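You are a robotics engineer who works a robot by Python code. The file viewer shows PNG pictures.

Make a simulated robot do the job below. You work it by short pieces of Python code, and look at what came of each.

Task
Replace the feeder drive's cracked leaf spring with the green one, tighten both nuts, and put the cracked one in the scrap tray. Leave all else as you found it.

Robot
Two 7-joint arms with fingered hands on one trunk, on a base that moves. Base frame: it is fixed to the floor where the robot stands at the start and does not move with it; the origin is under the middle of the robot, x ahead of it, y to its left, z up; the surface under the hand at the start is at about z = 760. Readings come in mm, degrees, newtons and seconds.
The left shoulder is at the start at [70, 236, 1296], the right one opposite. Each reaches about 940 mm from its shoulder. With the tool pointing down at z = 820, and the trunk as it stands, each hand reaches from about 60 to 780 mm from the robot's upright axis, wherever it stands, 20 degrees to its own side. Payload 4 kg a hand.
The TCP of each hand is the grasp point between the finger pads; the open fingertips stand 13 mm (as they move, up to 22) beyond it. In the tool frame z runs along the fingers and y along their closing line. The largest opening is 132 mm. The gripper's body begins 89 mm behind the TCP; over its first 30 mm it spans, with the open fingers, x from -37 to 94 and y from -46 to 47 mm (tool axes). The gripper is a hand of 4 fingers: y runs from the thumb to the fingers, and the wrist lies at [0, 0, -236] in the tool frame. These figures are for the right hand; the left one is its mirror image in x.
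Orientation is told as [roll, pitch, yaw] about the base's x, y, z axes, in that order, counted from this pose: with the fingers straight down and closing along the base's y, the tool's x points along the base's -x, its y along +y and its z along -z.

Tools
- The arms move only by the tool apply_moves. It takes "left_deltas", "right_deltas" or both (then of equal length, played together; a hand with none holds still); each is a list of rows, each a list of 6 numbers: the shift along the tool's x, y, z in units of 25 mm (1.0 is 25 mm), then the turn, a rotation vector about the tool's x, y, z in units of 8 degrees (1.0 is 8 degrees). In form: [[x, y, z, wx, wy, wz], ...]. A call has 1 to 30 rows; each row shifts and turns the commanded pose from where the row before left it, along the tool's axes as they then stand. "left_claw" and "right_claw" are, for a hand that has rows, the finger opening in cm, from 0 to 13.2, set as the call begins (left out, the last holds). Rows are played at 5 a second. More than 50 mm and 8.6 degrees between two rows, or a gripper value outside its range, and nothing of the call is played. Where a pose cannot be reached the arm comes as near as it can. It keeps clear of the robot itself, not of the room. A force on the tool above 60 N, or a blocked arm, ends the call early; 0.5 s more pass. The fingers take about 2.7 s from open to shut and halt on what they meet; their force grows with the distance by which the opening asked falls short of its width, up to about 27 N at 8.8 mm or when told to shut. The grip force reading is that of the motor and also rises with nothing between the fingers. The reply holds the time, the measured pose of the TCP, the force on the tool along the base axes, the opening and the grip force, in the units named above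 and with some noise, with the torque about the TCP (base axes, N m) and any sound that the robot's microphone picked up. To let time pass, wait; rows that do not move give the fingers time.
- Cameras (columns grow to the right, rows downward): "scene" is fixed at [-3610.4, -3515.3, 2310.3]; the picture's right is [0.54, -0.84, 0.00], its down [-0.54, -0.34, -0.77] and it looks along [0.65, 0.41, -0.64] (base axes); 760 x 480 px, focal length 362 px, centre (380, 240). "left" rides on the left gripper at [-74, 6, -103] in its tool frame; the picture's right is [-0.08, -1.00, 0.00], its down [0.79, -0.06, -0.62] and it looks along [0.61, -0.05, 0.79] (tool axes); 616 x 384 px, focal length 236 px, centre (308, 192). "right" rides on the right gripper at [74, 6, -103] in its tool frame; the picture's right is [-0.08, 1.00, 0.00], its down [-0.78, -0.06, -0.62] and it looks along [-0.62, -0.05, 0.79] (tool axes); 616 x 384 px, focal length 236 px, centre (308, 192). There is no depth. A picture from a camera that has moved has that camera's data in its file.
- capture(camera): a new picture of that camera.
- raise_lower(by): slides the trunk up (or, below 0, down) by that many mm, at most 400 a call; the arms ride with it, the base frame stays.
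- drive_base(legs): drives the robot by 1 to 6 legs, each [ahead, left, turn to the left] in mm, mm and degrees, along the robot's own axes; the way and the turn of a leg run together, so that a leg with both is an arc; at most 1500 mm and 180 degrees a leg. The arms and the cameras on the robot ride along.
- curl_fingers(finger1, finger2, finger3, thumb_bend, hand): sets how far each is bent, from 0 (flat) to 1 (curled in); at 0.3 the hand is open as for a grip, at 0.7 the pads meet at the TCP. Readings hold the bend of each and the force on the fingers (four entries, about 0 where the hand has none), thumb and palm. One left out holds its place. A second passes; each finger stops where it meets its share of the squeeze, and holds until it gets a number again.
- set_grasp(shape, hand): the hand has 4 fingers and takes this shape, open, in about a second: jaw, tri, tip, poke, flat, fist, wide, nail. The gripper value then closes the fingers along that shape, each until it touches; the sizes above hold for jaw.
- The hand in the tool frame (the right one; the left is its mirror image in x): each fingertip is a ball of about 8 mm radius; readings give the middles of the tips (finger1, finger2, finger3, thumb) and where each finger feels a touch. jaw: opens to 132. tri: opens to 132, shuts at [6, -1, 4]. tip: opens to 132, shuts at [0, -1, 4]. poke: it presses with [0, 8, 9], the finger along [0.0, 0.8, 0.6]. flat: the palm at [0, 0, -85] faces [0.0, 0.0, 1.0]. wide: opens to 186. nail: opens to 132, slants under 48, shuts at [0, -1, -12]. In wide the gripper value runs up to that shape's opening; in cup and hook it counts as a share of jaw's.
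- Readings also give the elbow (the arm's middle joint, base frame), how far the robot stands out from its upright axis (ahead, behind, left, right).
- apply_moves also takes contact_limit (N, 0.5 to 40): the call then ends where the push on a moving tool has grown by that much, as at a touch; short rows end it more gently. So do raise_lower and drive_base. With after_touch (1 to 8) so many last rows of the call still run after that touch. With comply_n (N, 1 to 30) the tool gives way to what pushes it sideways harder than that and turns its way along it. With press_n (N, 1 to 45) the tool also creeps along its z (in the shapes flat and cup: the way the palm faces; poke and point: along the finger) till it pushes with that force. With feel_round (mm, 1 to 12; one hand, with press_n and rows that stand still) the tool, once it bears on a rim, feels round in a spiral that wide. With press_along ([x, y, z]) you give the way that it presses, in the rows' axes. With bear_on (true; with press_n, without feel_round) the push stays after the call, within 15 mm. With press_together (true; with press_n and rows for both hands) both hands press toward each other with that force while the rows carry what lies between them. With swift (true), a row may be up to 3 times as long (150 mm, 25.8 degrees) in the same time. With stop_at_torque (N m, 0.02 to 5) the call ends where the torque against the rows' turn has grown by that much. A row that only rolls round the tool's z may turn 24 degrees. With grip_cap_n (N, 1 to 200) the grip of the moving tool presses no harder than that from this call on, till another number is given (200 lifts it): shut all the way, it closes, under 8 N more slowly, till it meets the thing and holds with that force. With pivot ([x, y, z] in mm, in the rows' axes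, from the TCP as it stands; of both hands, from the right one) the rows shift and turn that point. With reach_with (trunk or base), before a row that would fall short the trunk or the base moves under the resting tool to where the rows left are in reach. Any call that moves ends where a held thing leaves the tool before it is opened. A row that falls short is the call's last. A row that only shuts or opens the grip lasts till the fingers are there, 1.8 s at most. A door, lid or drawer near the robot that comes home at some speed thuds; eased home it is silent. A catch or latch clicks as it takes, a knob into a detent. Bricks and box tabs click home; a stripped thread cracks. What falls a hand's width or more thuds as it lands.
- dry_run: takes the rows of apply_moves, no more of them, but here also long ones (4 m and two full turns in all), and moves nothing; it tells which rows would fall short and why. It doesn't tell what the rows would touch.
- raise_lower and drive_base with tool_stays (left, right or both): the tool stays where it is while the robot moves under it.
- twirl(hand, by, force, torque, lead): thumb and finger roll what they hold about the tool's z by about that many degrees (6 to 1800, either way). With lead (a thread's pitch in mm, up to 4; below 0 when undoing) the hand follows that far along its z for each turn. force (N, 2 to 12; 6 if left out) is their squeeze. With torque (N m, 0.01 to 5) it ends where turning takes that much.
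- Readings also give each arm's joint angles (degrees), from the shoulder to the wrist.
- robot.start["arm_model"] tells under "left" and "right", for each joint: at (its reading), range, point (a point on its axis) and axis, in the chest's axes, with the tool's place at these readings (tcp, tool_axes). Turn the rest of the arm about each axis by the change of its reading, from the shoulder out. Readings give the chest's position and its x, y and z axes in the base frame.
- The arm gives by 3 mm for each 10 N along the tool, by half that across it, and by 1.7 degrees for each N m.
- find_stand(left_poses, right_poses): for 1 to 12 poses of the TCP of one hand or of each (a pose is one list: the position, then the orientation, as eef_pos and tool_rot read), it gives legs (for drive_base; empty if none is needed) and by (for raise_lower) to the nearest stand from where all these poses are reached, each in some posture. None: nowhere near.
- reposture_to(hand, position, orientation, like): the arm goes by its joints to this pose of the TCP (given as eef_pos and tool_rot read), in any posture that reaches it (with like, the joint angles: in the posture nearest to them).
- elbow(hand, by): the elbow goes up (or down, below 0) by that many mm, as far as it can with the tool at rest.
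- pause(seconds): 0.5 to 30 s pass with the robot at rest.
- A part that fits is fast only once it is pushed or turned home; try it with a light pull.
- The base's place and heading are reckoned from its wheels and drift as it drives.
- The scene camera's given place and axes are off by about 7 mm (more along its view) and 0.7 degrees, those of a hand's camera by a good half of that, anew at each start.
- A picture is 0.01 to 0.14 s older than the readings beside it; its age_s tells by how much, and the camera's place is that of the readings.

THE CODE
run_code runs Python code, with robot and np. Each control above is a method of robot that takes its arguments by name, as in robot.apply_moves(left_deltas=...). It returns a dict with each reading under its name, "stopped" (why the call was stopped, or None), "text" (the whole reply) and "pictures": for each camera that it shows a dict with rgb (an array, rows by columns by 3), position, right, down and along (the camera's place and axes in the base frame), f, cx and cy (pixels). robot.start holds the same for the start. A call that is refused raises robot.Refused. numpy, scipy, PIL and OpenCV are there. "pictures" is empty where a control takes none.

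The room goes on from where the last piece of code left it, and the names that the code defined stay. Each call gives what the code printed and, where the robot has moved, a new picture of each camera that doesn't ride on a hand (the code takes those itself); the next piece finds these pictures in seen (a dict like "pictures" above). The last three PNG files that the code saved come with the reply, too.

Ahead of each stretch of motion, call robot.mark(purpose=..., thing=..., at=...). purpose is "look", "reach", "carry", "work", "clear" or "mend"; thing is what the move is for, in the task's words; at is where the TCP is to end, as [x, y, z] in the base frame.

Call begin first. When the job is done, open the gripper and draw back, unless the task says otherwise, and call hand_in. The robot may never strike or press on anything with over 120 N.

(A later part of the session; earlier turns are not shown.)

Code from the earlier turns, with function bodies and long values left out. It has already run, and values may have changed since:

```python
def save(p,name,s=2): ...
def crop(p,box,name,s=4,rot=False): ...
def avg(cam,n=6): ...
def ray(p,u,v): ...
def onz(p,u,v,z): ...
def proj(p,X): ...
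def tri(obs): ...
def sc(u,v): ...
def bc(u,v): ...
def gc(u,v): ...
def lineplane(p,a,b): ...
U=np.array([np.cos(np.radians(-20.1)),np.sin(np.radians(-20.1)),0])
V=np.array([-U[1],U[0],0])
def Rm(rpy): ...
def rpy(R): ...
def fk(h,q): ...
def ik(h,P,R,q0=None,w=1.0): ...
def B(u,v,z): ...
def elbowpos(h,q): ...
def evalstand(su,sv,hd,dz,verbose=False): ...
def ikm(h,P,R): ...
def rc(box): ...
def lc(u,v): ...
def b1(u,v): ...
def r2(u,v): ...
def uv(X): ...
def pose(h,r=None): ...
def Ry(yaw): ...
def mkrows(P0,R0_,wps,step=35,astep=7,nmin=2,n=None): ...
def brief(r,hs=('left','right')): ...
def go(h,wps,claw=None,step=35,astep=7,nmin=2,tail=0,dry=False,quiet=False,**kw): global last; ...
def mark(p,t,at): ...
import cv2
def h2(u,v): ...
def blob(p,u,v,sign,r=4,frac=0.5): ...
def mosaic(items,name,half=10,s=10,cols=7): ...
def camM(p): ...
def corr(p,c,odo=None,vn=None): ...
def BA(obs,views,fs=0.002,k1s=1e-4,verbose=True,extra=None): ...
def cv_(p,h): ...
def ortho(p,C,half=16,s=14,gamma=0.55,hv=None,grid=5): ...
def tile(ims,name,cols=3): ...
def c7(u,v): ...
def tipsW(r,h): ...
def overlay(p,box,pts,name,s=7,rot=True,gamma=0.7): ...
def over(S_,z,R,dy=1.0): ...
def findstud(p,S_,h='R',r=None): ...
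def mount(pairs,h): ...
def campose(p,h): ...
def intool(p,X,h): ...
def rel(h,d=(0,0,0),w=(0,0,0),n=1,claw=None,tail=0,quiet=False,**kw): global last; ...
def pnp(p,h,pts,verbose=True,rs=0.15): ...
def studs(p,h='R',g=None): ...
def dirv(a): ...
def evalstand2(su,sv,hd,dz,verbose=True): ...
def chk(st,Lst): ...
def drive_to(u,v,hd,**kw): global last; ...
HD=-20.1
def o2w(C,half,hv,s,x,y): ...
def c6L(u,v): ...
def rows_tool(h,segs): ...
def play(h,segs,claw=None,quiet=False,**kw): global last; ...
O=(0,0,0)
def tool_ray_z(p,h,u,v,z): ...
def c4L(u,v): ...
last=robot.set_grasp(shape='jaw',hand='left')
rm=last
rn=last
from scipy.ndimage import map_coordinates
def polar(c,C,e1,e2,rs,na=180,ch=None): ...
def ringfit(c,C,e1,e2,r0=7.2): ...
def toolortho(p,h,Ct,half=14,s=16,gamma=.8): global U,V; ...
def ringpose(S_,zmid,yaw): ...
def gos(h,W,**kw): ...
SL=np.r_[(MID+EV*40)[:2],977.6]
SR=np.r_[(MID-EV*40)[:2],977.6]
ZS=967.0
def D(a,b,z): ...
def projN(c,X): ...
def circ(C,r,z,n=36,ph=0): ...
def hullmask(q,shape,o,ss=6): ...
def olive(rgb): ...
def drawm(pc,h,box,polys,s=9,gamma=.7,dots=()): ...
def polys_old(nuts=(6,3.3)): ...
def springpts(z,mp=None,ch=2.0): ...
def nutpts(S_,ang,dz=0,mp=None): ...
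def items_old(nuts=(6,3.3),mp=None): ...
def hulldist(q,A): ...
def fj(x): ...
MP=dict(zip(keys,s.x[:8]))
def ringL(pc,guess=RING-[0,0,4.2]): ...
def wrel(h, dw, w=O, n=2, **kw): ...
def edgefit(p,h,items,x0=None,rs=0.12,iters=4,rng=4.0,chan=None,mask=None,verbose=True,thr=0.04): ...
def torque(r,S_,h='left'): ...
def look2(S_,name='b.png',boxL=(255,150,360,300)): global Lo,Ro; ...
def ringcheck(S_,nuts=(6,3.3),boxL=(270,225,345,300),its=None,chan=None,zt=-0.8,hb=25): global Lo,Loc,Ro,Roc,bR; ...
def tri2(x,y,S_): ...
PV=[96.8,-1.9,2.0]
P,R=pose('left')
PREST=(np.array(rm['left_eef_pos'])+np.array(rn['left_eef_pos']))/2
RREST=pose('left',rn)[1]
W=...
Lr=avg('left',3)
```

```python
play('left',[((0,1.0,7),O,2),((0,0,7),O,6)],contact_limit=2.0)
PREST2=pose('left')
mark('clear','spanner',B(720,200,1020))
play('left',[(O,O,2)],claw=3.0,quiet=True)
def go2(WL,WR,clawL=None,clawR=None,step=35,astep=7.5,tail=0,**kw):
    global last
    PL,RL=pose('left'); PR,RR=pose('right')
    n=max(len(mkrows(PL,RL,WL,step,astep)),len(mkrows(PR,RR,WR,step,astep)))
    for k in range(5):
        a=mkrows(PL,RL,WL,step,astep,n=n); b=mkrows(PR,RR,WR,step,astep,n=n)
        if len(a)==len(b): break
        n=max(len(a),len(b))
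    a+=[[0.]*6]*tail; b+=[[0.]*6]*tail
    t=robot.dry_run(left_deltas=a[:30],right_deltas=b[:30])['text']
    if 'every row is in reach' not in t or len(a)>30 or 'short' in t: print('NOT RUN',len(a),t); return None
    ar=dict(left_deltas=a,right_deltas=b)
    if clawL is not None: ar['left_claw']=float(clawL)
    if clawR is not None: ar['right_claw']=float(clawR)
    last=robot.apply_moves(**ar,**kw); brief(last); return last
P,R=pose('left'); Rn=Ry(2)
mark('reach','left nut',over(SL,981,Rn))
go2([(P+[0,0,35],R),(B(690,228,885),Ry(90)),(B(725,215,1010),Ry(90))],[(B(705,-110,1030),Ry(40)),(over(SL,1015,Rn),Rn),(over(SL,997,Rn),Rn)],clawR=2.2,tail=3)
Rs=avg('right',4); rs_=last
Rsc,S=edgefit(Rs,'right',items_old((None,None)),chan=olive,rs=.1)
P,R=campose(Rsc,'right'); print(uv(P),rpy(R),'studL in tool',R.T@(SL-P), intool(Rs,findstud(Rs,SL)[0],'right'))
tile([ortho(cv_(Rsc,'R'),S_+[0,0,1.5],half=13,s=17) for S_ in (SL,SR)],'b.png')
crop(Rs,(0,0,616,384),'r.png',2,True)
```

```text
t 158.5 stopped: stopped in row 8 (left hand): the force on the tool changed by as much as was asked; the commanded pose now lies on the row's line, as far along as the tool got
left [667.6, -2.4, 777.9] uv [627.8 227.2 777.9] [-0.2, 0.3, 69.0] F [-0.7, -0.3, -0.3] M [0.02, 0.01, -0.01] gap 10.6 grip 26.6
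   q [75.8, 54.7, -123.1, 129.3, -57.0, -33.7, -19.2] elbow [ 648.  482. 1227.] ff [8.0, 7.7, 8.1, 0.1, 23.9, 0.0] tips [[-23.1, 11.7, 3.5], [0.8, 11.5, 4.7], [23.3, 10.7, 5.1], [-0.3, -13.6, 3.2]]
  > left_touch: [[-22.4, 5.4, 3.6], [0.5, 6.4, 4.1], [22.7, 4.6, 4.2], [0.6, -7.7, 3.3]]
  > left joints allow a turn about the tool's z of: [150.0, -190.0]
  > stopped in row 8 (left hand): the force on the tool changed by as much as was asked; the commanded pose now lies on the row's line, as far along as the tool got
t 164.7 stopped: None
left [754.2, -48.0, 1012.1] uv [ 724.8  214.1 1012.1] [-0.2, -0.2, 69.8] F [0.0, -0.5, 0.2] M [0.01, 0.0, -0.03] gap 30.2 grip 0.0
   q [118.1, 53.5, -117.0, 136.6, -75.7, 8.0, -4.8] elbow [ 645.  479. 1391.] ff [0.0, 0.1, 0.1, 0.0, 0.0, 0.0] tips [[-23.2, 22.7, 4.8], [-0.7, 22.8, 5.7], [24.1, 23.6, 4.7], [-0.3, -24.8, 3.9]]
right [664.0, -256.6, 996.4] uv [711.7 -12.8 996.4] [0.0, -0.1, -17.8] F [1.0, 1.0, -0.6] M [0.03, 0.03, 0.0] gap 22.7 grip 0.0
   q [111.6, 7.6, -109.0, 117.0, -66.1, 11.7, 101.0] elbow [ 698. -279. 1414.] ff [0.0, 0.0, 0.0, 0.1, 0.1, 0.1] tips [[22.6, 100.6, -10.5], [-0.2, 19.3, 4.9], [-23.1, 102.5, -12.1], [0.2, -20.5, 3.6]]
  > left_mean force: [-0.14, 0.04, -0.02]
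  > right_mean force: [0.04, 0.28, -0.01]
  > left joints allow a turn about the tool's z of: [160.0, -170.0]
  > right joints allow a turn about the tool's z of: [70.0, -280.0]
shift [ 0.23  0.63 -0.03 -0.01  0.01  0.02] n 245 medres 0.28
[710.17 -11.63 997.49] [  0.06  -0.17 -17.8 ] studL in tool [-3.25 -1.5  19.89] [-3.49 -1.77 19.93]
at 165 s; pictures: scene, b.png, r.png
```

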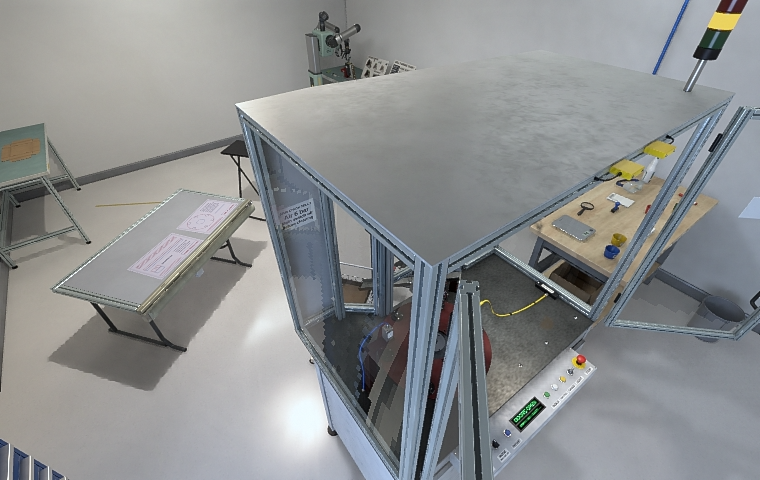

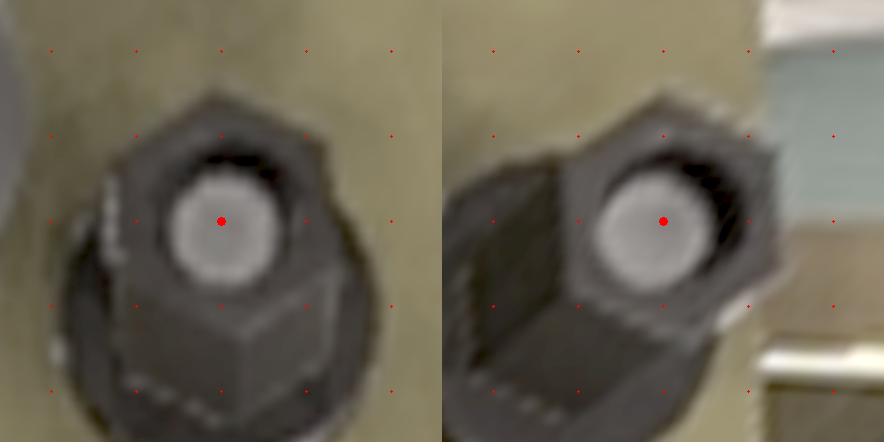

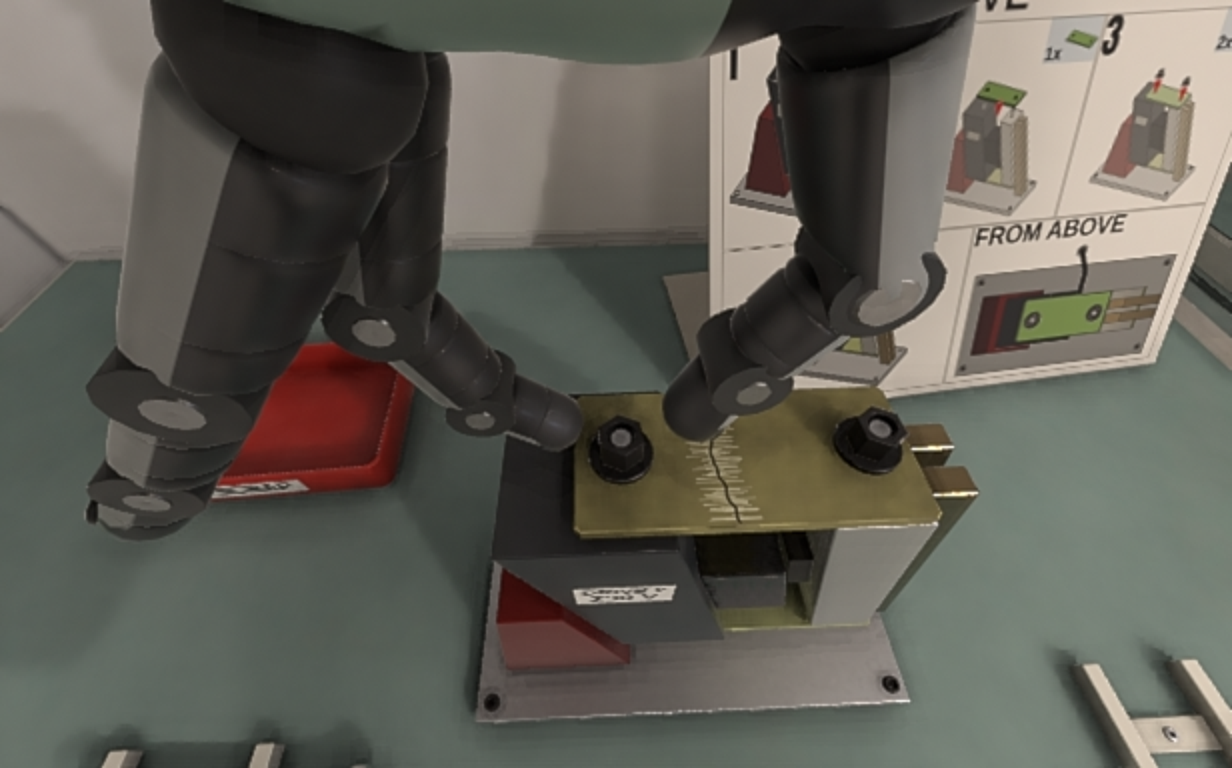

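```python
e=R.T@(SL-P)-[0,-1.55,0]; dz=(P[2]+pose('right')[0][2])/2-981.2; print(e,dz)
play('right',[((e[0],e[1],5),(0,0,-2),2),((0,0,dz-5),O,4),(O,O,1)],claw=1.8,contact_limit=4)
def rlook(S_,name='a.png',its=None,chan=None,nuts=None):
    global Rs,Rsc
    Rs=avg('right',4)
    Rsc,S=edgefit(Rs,'right',its or items_old((None,None)),chan=chan or olive,rs=.1)
    P,R=campose(Rsc,'right'); print('tcp',uv(P),'yaw',(rpy(R)[2]-HD).round(1),'stud in tool',R.T@(S_-P))
    Ls=avg('left',3); a=proj(cv_(Ls,'L'),S_).astype(int)
    tile([drawm(Rsc,'right',(265,135,345,215),[],10,gamma=.55),drawm(Ls,'left',(a[0]-25,a[1]-25,a[0]+25,a[1]+25),[],15,gamma=.55)],name,2)
    return P,R
rlook(SL)
```

```text
[-3.25  0.05 19.89] 15.743230652172656
t 166.6 stopped: None
right [667.4, -256.9, 979.8] uv [715.  -11.9 979.8] [0.0, 0.1, -15.9] F [0.1, 0.6, -0.1] M [-0.02, 0.03, 0.0] gap 16.8 grip 0.0
   q [109.9, 7.0, -110.7, 115.6, -65.4, 10.1, 98.0] elbow [ 701. -275. 1405.] ff [0.0, 0.1, 0.2, 0.0, 0.0, 0.1] tips [[23.0, 97.6, -8.1], [0.0, 17.5, 5.1], [-22.7, 97.2, -7.4], [-0.5, -17.7, 3.7]]
  > right joints allow a turn about the tool's z of: [70.0, -280.0]
shift [-1.14  0.62 -0.03 -0.02  0.02 -0.01] n 262 medres 0.26
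tcp [714.3  -11.94 981.26] yaw 4.1 stud in tool [ 0.83 -0.97  3.67]
at 167 s; pictures: scene, a.png
```

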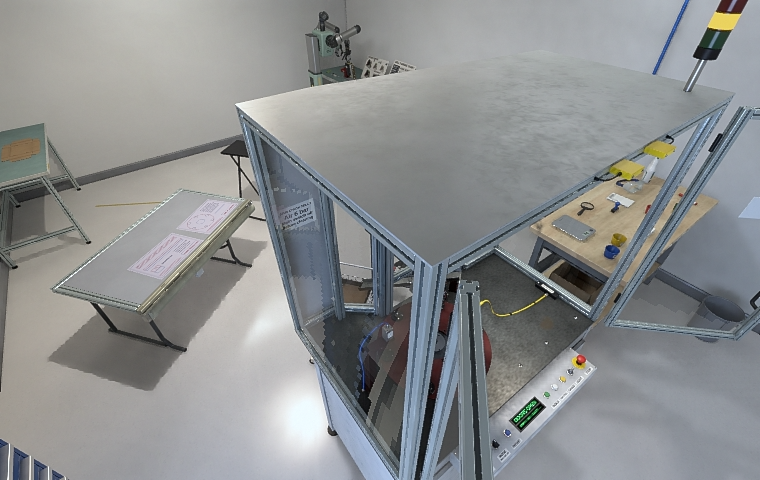

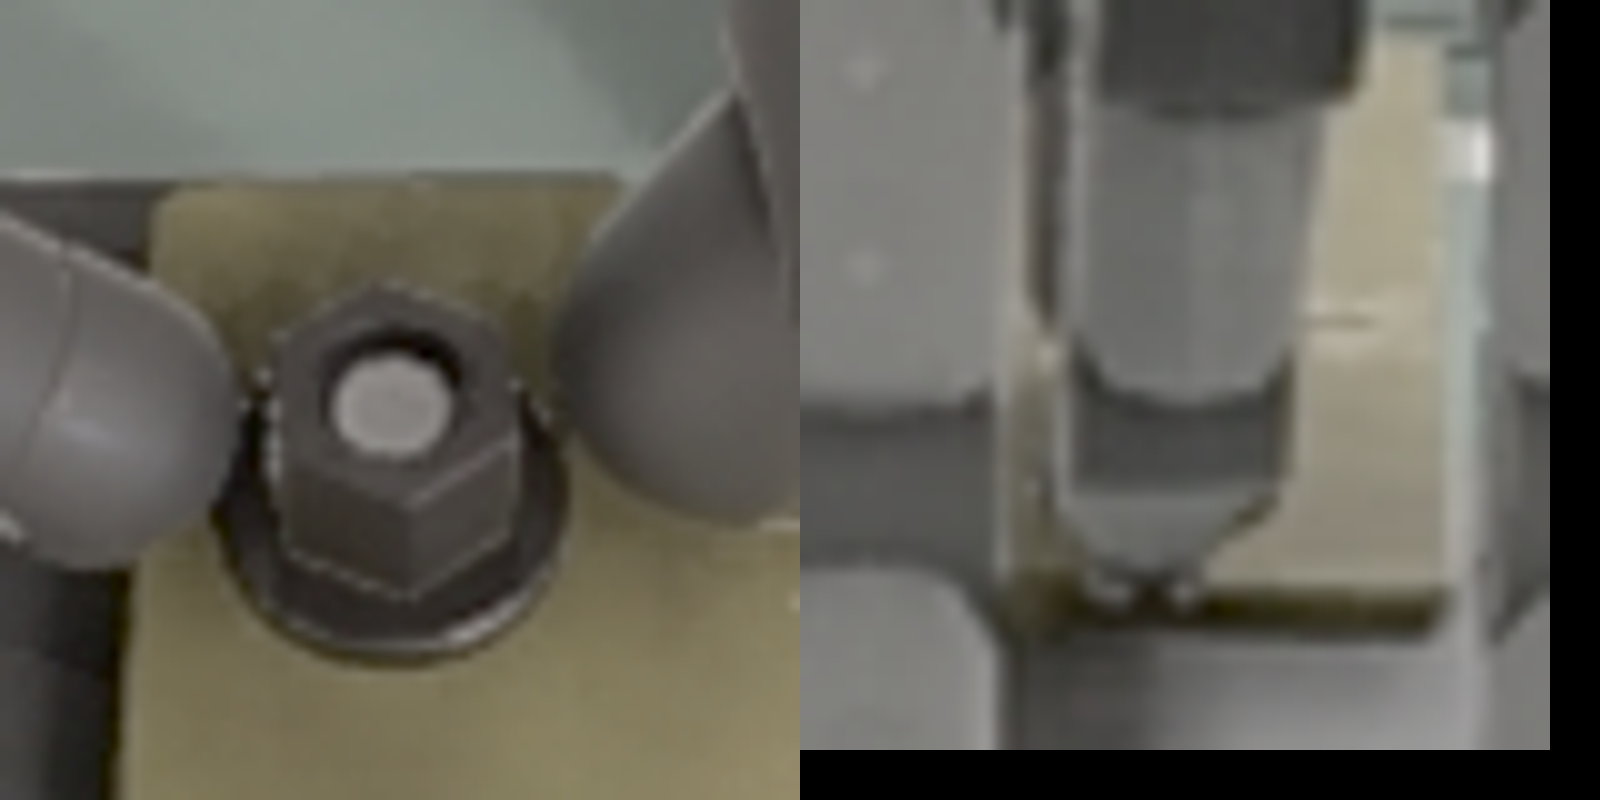

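```python
mark('work','left nut',over(SL,992,Rn))
last=robot.twirl(hand='right',by=-360,force=6,lead=-1.25); brief(last,('right',))
rlook(SL)
```

```text
t 200.7 stopped: the grip shut on nothing
right [665.8, -254.9, 993.8] uv [712.8 -10.6 993.8] [1.2, -1.6, -15.8] F [-0.7, -0.4, -0.2] M [-0.01, 0.02, 0.05] gap 0.0 grip 5.9
   q [103.6, 10.3, -101.7, 117.1, -74.7, 5.8, 97.3] elbow [ 705. -293. 1374.] ff [0.1, 0.1, 0.0, 0.0, 0.0, 0.0] tips [[23.4, 92.8, -4.1], [0.5, 4.4, 5.1], [-22.7, 95.0, -6.8], [0.3, -8.2, 3.5]]
  > fingers rolled: -360.0
  > strokes: 5
shift [-0.74  0.02  0.2  -0.   -0.01 -0.  ] n 235 medres 0.19
tcp [712.82 -10.61 995.57] yaw 4.2 stud in tool [-0.03 -2.79 17.93]
at 201 s; pictures: scene, a.png
```

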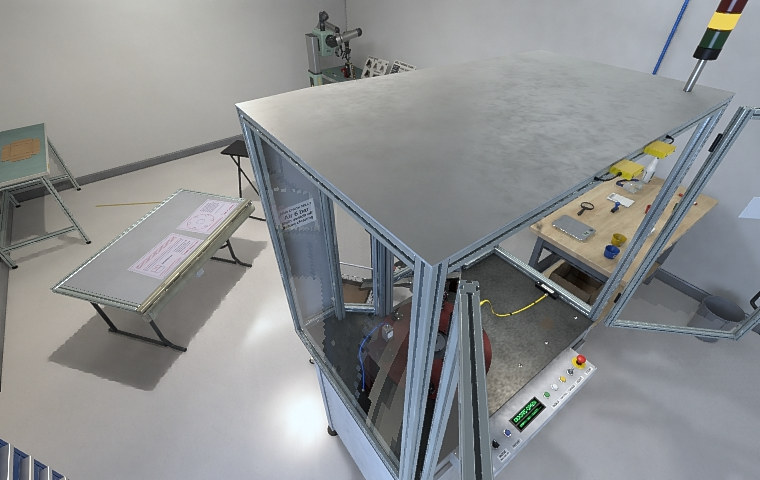

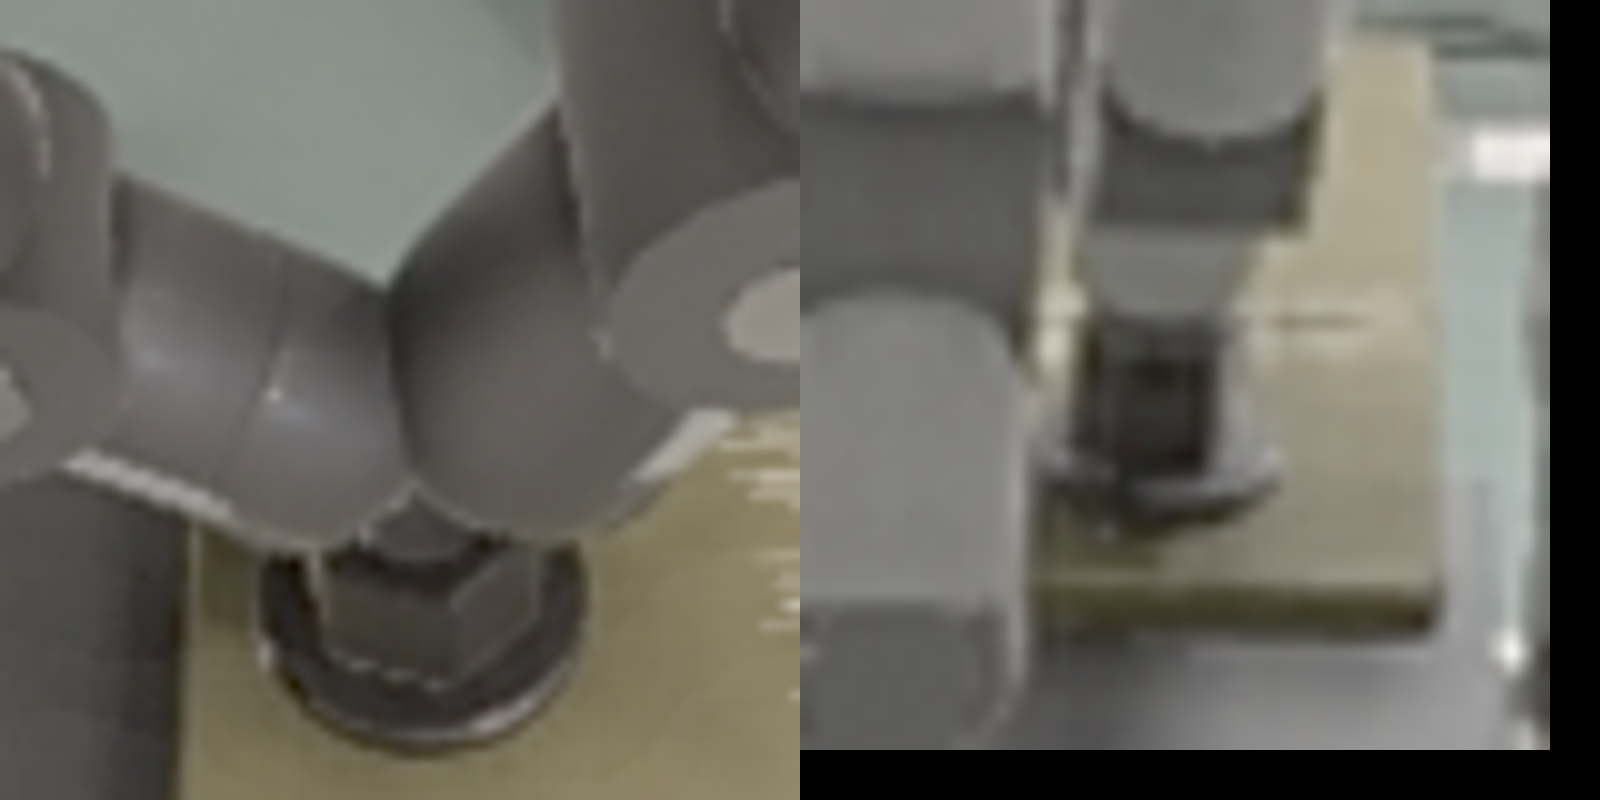

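```python
def nutpolys(S_,ang,dz): 
    n=nutpts(S_,ang,dz); return [n[0],n[1],n[2],n[3]]
def flangefit(pc,h,S_,dzs=np.arange(-1,14,.1),chan=olive):
    c=cv_(pc,h[0].upper()); g=chan(pc['rgb'].astype(float)); dcam=c['position']-S_; a0=np.degrees(np.arctan2(dcam@V,dcam@U)); out=[]
    an=np.radians(a0+np.linspace(-60,60,25)); e=np.cos(an)[:,None]*U+np.sin(an)[:,None]*V
    for dz in dzs:
        v=[]
        for r in (MP['fr']-.6,MP['fr']+.6):
            q=projN(c,np.array([S_[0],S_[1],ZS+dz])+r*e); v.append(map_coordinates(g,[q[:,1]-.5,q[:,0]-.5],order=1).mean())
        out.append(v[1]-v[0])
    out=np.array(out); return dzs[out.argmax()],out.max()
print('L',flangefit(Rsc,'right',SL),'R',flangefit(Rsc,'right',SR))
Ls=avg('left',3); Lsc,S=edgefit(Ls,'left',items_old((None,None)),chan=olive,rs=.1); print('left cam',flangefit(Lsc,'left',SL))
dz=flangefit(Rsc,'right',SL)[0]
a=proj(cv_(Lsc,'L'),SL).astype(int)
tile([drawm(Rsc,'right',(275,130,335,190),nutpolys(SL,15,dz),12,gamma=.55),drawm(Lsc,'left',(a[0]-24,a[1]-24,a[0]+24,a[1]+24),nutpolys(SL,15,dz),15,gamma=.55)],'a.png',2)
```

```text
L (np.float64(1.9999999999999991), np.float64(0.11116779471549838)) R (np.float64(0.7999999999999996), np.float64(0.12627190095060936))
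shift [-0.64  0.42 -0.12  0.01  0.01 -0.02] n 31 medres 0.09
left cam (np.float64(2.2999999999999994), np.float64(0.01877678055489694))
at 201 s; pictures: a.png
```

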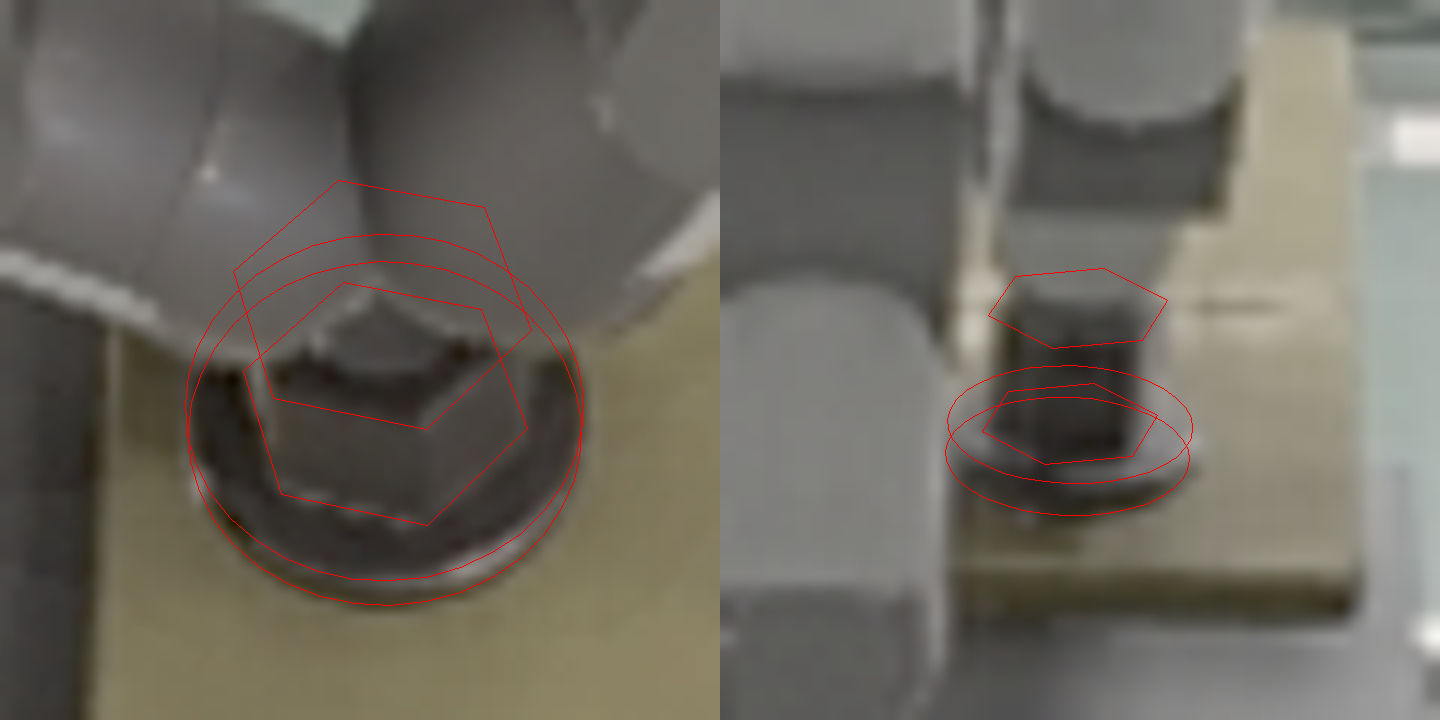

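```python
def goc(h,Pc,Rc,W,step=10,astep=8,tail=0,claw=None,quiet=True,**kw):
    # like go, but from a pose found by the camera
    global last
    rows=mkrows(Pc,Rc,W,step,astep)+[[0.]*6]*tail; a={h+'_deltas':rows}
    if claw is not None: a[h+'_claw']=float(claw)
    last=robot.apply_moves(**a,**kw)
    if not quiet or last['stopped']: brief(last,(h,))
    return last
P,R=campose(Rsc,'right'); R_=Ry(-44)
mark('mend','left nut',over(SL,983,R_,0.5))
goc('right',P,R,[(over(SL,993,R_,0.5),R_),(over(SL,983,R_,0.5),R_)],step=5,claw=2.0,tail=1,quiet=False)
P1,R1_=rlook(SL); print(flangefit(Rsc,'right',SL),flangefit(Rsc,'right',SR))
ortho(cv_(Rsc,'R'),[SL[0],SL[1],ZS+14],half=13,s=17).save('b.png')
```

```text
t 203.3 stopped: None
right [668.1, -256.2, 981.2] uv [715.5 -11.  981.2] [0.0, 0.1, -64.3] F [0.1, 0.2, 0.9] M [0.02, 0.01, 0.02] gap 21.1 grip 0.0
   q [107.2, 8.1, -107.1, 115.3, -69.6, 9.1, 145.5] elbow [ 704. -283. 1386.] ff [0.1, 0.0, 0.1, 0.1, 0.1, 0.0] tips [[22.4, 103.0, -12.9], [0.1, 17.5, 5.3], [-23.1, 97.8, -8.7], [-0.2, -20.2, 3.3]]
  > right joints allow a turn about the tool's z of: [30.0, -330.0]
shift [ 0.44  1.02  0.23 -0.01  0.    0.02] n 162 medres 0.14
tcp [716.15 -10.27 982.62] yaw -44.2 stud in tool [-0.02 -3.75  5.01]
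(np.float64(0.9999999999999996), np.float64(0.0764514209461899)) (np.float64(13.899999999999997), np.float64(0.009139066014649824))
at 203 s; pictures: scene, a.png, b.png
```

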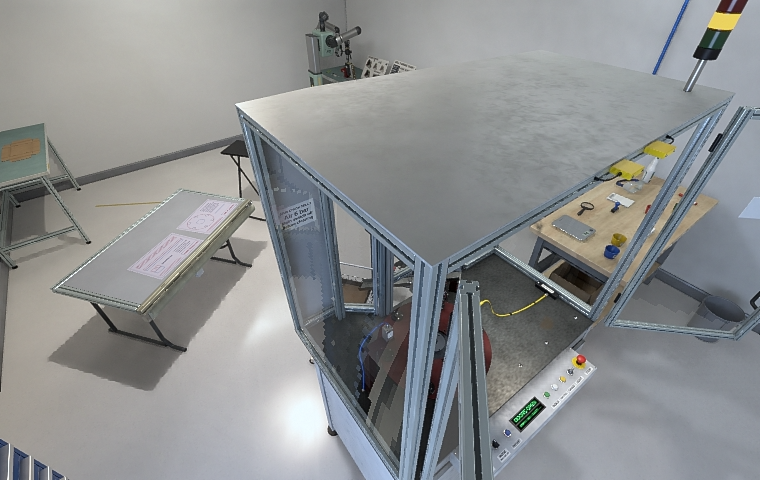

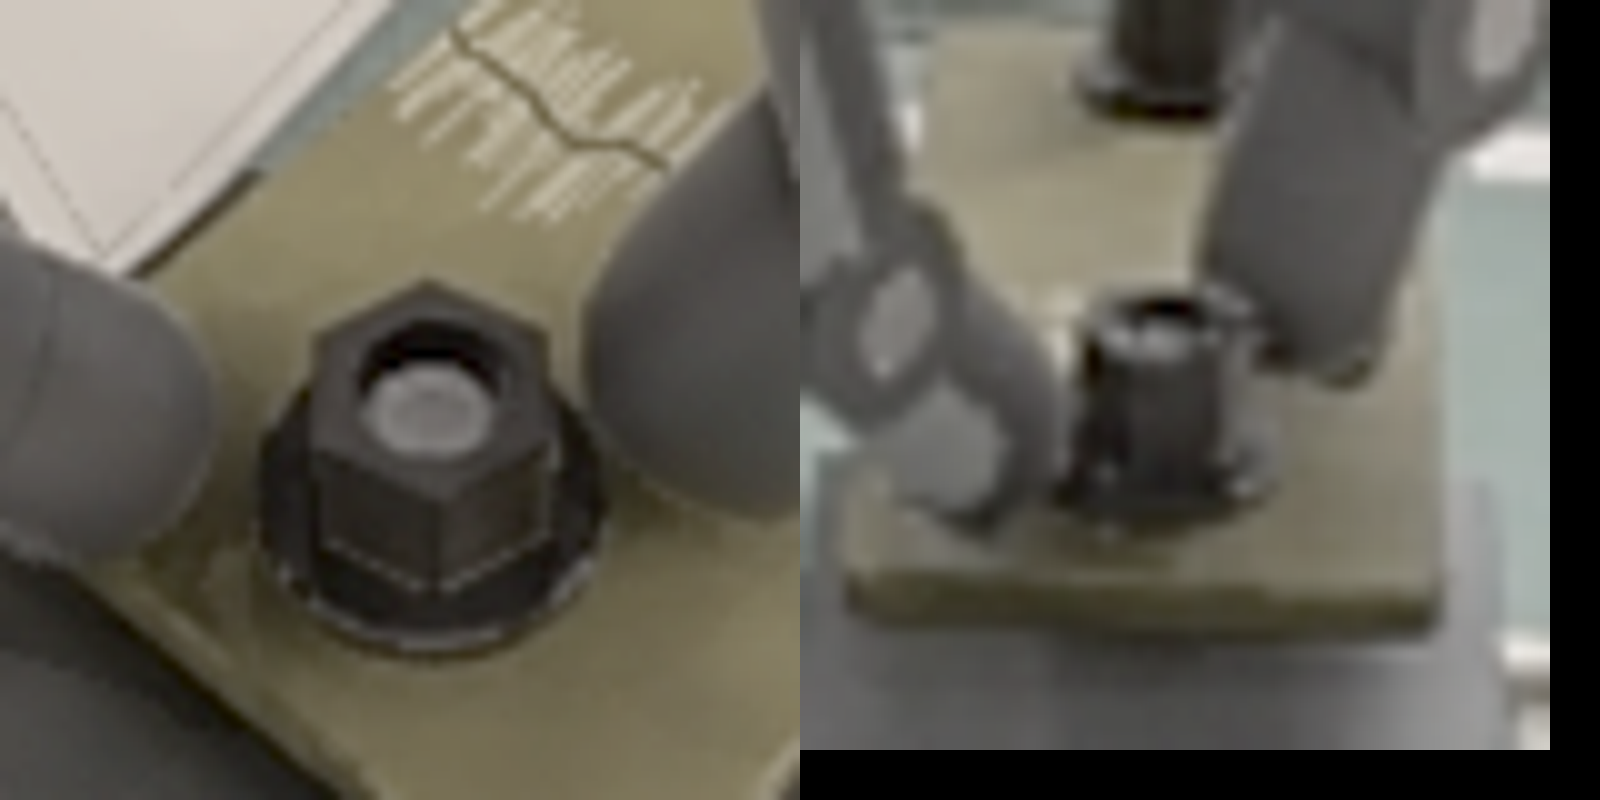

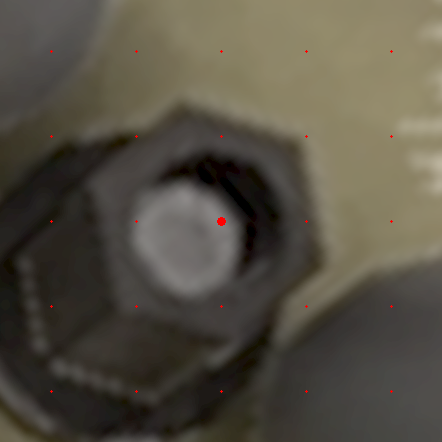

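```python
def turnrows(deg,dz=0,dxy=(0,0)):
    # deg about the tool's z (positive = clockwise from above); dz along the tool's z
    s=np.sign(deg); a=abs(deg)
    if a<=17: an=[a/2,a/2]
    else:
        n=int(np.ceil((a-16)/23.5)); an=[8]+[(a-16)/n]*n+[8]
    rows=[[0,0,0,0,0,float(s*x/8)] for x in an]
    rows[0][2]=float(dz/2/25); rows[-1][2]=float(dz/2/25); rows[-1][0]=float(dxy[0]/25); rows[-1][1]=float(dxy[1]/25)
    return rows
Z6=[[0.]*6]
def short(r,h='right'):
    print('t',r['time_s'],r['stopped'],'uv',uv(np.array(r[h+'_eef_pos'])).round(1),'yaw',round((r[h+'_tool_rot'][2]-HD+100)%360-100,1),'F',r[h+'_contact_force'],'Mz',r[h+'_moment'][2],'gap',r[h+'_finger_gap'],'ff',r[h+'_finger forces'][1],r[h+'_finger forces'][4],'j7',r[h+'_joint angles'][6],r.get(h+'_touch'))
mark('work','left nut',over(SL,992,R_,0.5))
play('right',[((0,-2.9,0),O,2)],quiet=True)
last=robot.apply_moves(right_deltas=Z6+Z6,right_claw=0.3,grip_cap_n=8); short(last); print(last['right_fingertips'])
Rs=avg('right',3); im1=drawm(Rs,'right',(265,135,345,215),[],8,gamma=.55)
last=robot.apply_moves(right_deltas=turnrows(-180,-0.6)); short(last); print(last['right_fingertips'])
Rs=avg('right',3); im2=drawm(Rs,'right',(265,135,345,215),[],8,gamma=.55)
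tile([im1,im2],'a.png')
```

```text
t 205.7 None uv [714.1 -14.8 981.2] yaw -44.2 F [2.2, 0.9, -0.7] Mz -0.01 gap 11.4 ff 8.3 5.1 j7 145.7 [None, [1.2, 9.0, 7.6], None, [-0.3, -5.4, 3.0]]
[[22.7, 87.4, -1.9], [0.1, 13.5, 4.7], [-22.2, 88.0, -0.7], [0.1, -12.7, 3.4]]
t 208.0 None uv [714.1 -12.3 982.8] yaw 136.1 F [1.4, 3.9, -0.3] Mz 0.0 gap 10.1 ff 4.9 8.3 j7 -28.5 [None, [0.8, 5.6, 5.6], None, [-0.9, -7.1, 4.3]]
[[21.8, 77.0, 3.9], [-0.2, 11.1, 5.3], [-22.9, 78.0, 4.1], [0.3, -15.0, 3.7]]
at 208 s; pictures: scene, a.png
```

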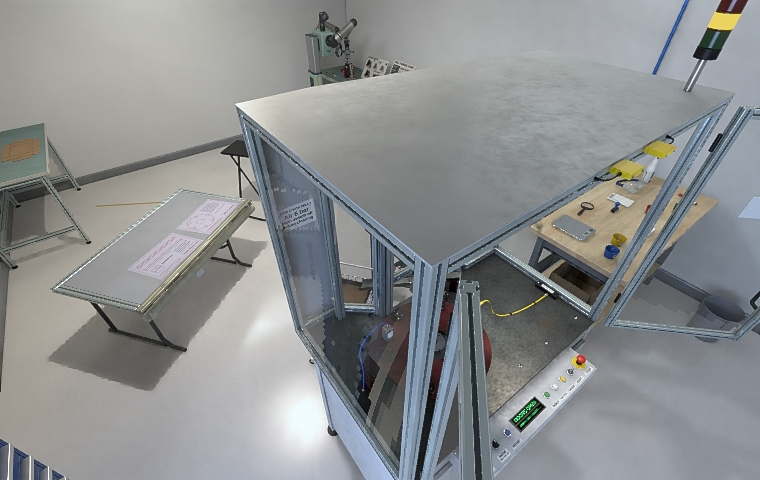

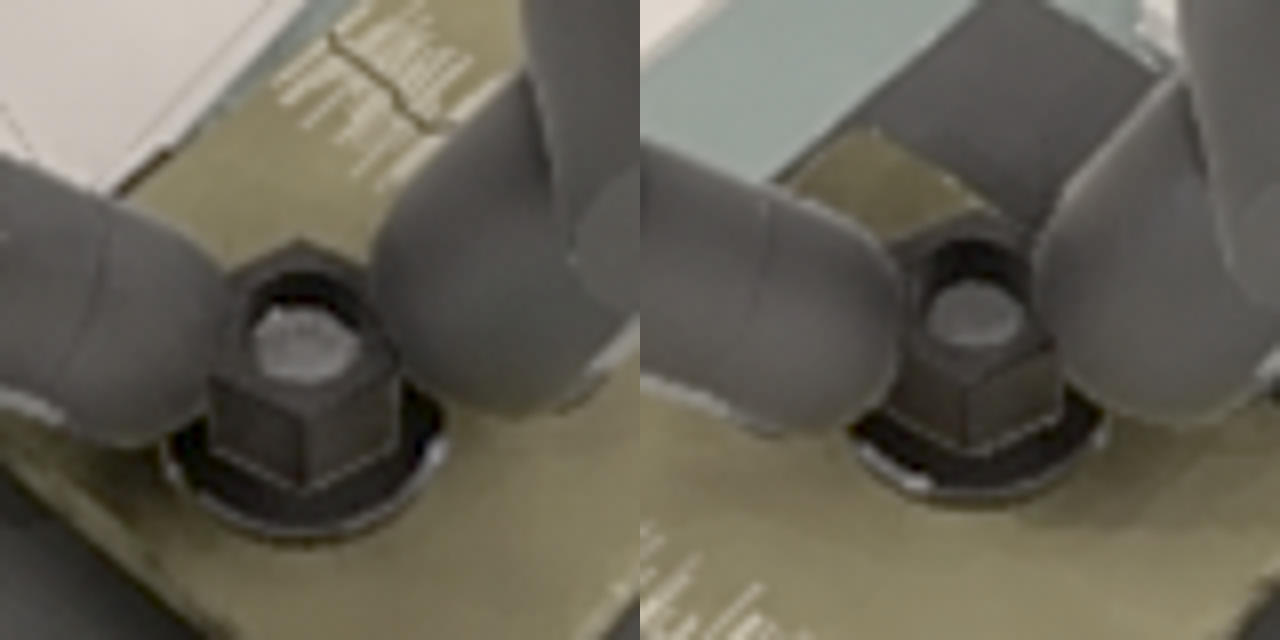

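```python
def rfit(S_,its=None,chan=None,verbose=False):
    global Rs,Rsc
    Rs=avg('right',3); Rsc,S=edgefit(Rs,'right',its or items_old((None,None)),chan=chan or olive,rs=.1,verbose=verbose)
    P,R=campose(Rsc,'right'); return P,R,R.T@(S_-P)
Pa,Ra_,ta=rfit(SL); print('end  ',uv(Pa),ta,flangefit(Rsc,'right',SL))
last=robot.apply_moves(right_deltas=Z6+turnrows(180),right_claw=2.0); short(last)
Pb,Rb_,tb=rfit(SL); print('start',uv(Pb),tb,flangefit(Rsc,'right',SL))
drawm(Rsc,'right',(265,135,345,215),nutpolys(SL,16,2.1),10,gamma=.55).save('a.png')
```

```text
end   [712.4  -12.29 984.14] [ 1.3  -0.3   6.54] (np.float64(8.399999999999999), np.float64(0.06411290290262872))
t 211.8 None uv [711.9 -16.2 982.8] yaw -44.3 F [-0.2, 0.0, 0.5] Mz 0.01 gap 21.0 ff 0.0 0.0 j7 146.0 None
start [712.87 -13.51 983.05] [-0.09  0.85  5.45] (np.float64(1.5999999999999996), np.float64(0.07524150376180326))
at 212 s; pictures: scene, a.png
```

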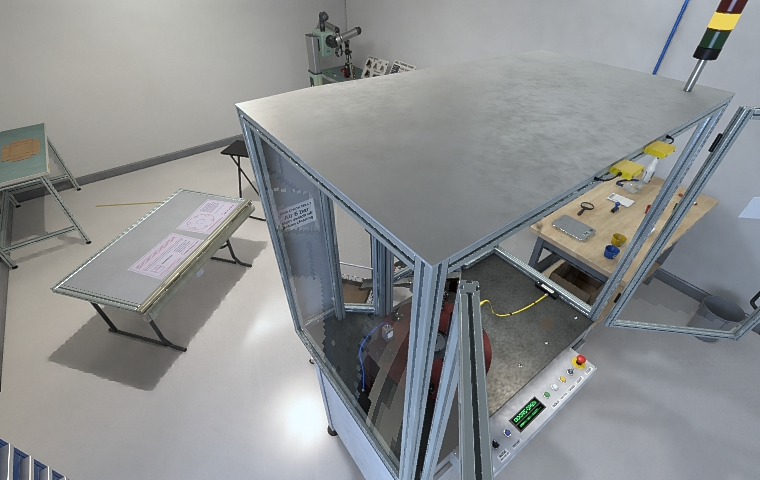

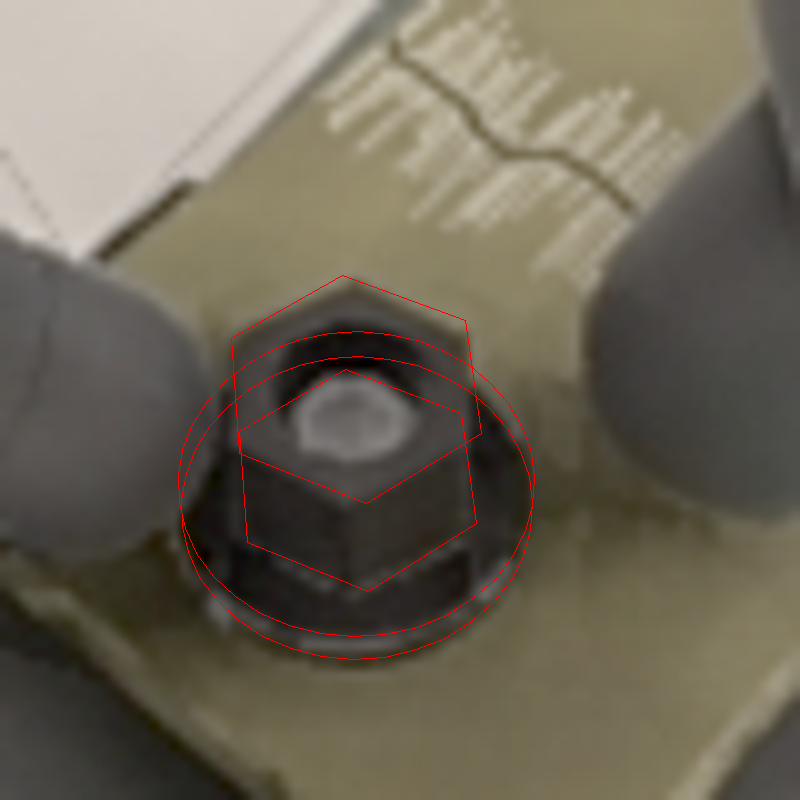

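```python
def stroke(S_,deg,dzn,t,P,z0=981.0,opn=2.3,back=True,lead=1.25,pull=0.):
    # t: stud in tool, P: tcp by camera, dzn: present rise of the nut
    global last
    c=np.array([t[0]-0.0,t[1]+1.5,P[2]-(z0+dzn)]); c[np.abs(c)<0.5]=0; c=np.clip(c,-3.5,3.5)
    if np.abs(c[:2]).max()>1.5: last=robot.apply_moves(right_deltas=[[float(x) for x in np.r_[c/25,0,0,0]]]); c[:]=0
    first=[[float(x) for x in np.r_[c/25,0,0,0]]] if np.abs(c).max()>0 else []
    last=robot.apply_moves(right_deltas=first+Z6+turnrows(deg,lead*deg/360),right_claw=0.3,grip_cap_n=8); short(last)
    ok=last['stopped'] is None and last['right_finger_gap']>8
    if back and ok:
        last=robot.apply_moves(right_deltas=Z6+turnrows(-deg),right_claw=opn)
        if last['stopped']: short(last); ok=False
    return ok
dzn=2.1; P,R,t=Pb,Rb_,tb; ims=[]
for k in range(4):
    ok=stroke(SL,-180,dzn,t,P)
    if not ok: break
    P,R,t=rfit(SL); ff=flangefit(Rsc,'right',SL); dzn+=0.625; print(k,'tcp',uv(P),'stud',t,'flange',ff,'expected',dzn)
    ims.append(drawm(Rsc,'right',(270,140,340,205),nutpolys(SL,16,dzn)[:1],7,gamma=.55))
    if abs(ff[0]+0.4-dzn)>1.2: break
tile(ims,'a.png',2)
```

```text
t 215.6 None uv [713.2 -10.  981.8] yaw 136.3 F [1.0, 2.8, -0.4] Mz -0.01 gap 8.8 ff 6.9 8.3 j7 -28.7 [None, [1.4, 7.3, 6.1], None, [-0.1, -7.0, 3.7]]
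0 tcp [716.05 -11.9  982.53] stud [ 1.05 -2.52  4.93] flange (np.float64(2.999999999999999), np.float64(0.06982131404822131)) expected 2.725
t 221.7 None uv [715.4 -12.2 983.8] yaw 136.1 F [1.3, 1.7, -0.4] Mz -0.04 gap 9.1 ff 6.3 8.6 j7 -28.9 [None, [1.3, 6.1, 4.9], None, [-1.4, -7.0, 3.7]]
1 tcp [713.32 -11.91 985.47] stud [-0.91 -0.57  7.87] flange (np.float64(3.0999999999999988), np.float64(0.06904794565800516)) expected 3.35
t 227.7 None uv [713.8 -12.7 983.6] yaw 136.5 F [0.0, 3.8, -0.4] Mz 0.0 gap 9.4 ff 6.9 7.3 j7 -29.4 [None, [-0.1, 6.3, 4.2], None, [-0.1, -6.5, 2.9]]
2 tcp [714.88 -12.26 984.98] stud [ 0.45 -1.42  7.38] flange (np.float64(3.5999999999999988), np.float64(0.06616253359352955)) expected 3.975
t 234.3 None uv [713.8 -11.5 984.2] yaw 136.2 F [-1.3, 3.8, 1.1] Mz 0.0 gap 9.6 ff 8.4 8.2 j7 -28.9 [None, [0.2, 8.6, 7.0], None, [-0.6, -6.7, 2.4]]
3 tcp [715.15 -11.71 985.72] stud [ 0.32 -1.99  8.13] flange (np.float64(3.999999999999999), np.float64(0.06581605168097379)) expected 4.6
at 238 s; pictures: scene, a.png
```

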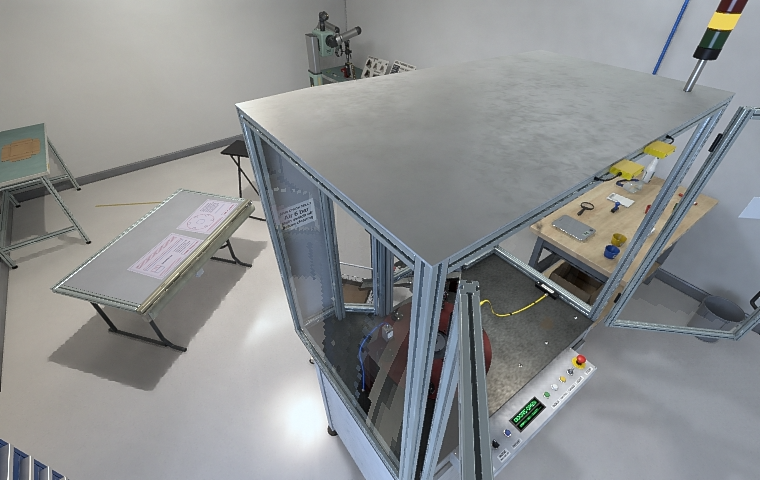

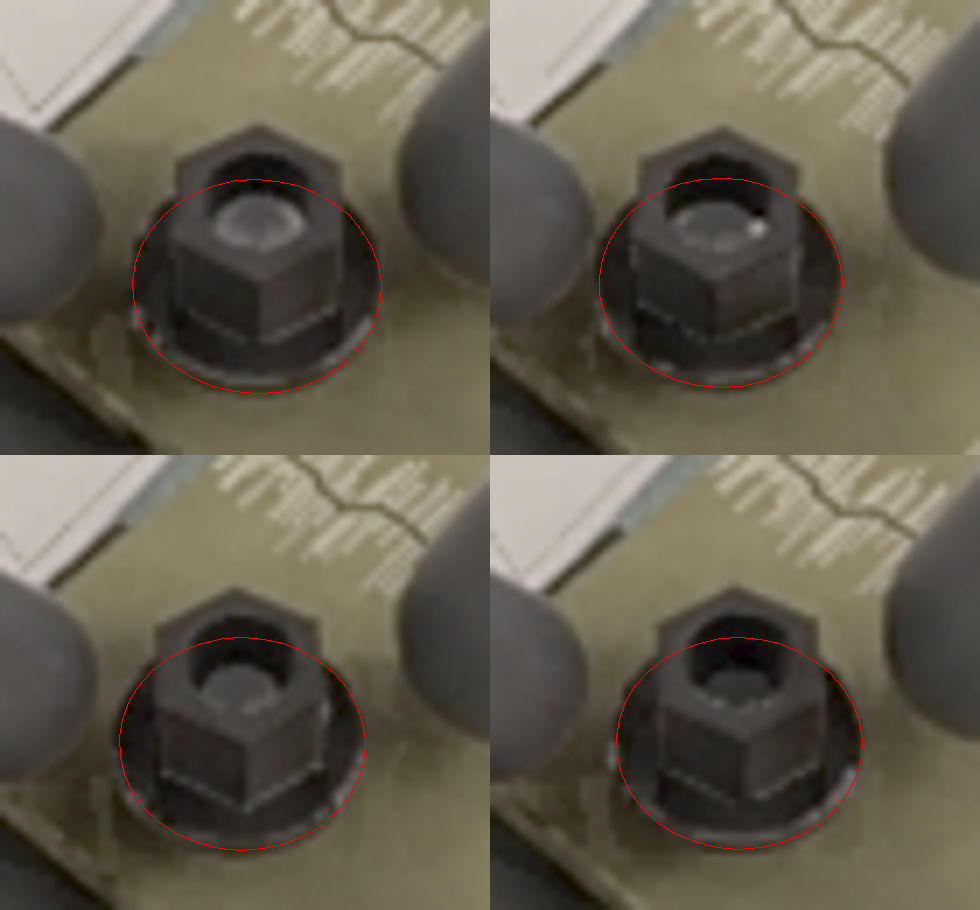

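```python
def nutshift(A,B_):
    # shift of the nut's picture (flange and hex) between two right-hand pictures, in px
    a=A['rgb'].astype(np.float32).mean(2); b=B_['rgb'].astype(np.float32).mean(2)
    a=cv2.resize(a[140:185,285:325],None,fx=4,fy=4,interpolation=cv2.INTER_CUBIC); b=cv2.resize(b[130:195,275:335],None,fx=4,fy=4,interpolation=cv2.INTER_CUBIC)
    r=cv2.matchTemplate(b,a[20:130,30:130],cv2.TM_CCOEFF_NORMED); y,x=np.unravel_index(r.argmax(),r.shape); return (x-70)/4,(y-60)/4,round(float(r.max()),2)
def pulltest(d=2.5):
    global last
    A=avg('right',2)
    last=robot.apply_moves(right_deltas=[[0,0,float(-d/25),0,0,0]]+Z6*3)
    B_=avg('right',2); sh=nutshift(A,B_); fz=last['right_mean force'][2]
    print('   pull: Fz',fz,'nut shift px',sh,'gap',last['right_finger_gap']); return fz,sh,A,B_
ok=stroke(SL,-180,dzn,t,P,back=False); dzn+=0.625
fz,sh,A,B_=pulltest()
tile([drawm(p,'right',(265,135,345,215),[],8,gamma=.55) for p in (A,B_)],'a.png')
```

```text
t 241.1 None uv [713.3 -11.4 984.9] yaw 136.4 F [-2.1, 3.5, 1.0] Mz -0.04 gap 9.1 ff 9.1 7.5 j7 -29.1 [None, [-0.1, 6.8, 6.6], None, [0.6, -6.9, 3.1]]
   pull: Fz -1.66 nut shift px (np.float64(-0.25), np.float64(0.25), 0.97) gap 9.0
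at 242 s; pictures: scene, a.png
```

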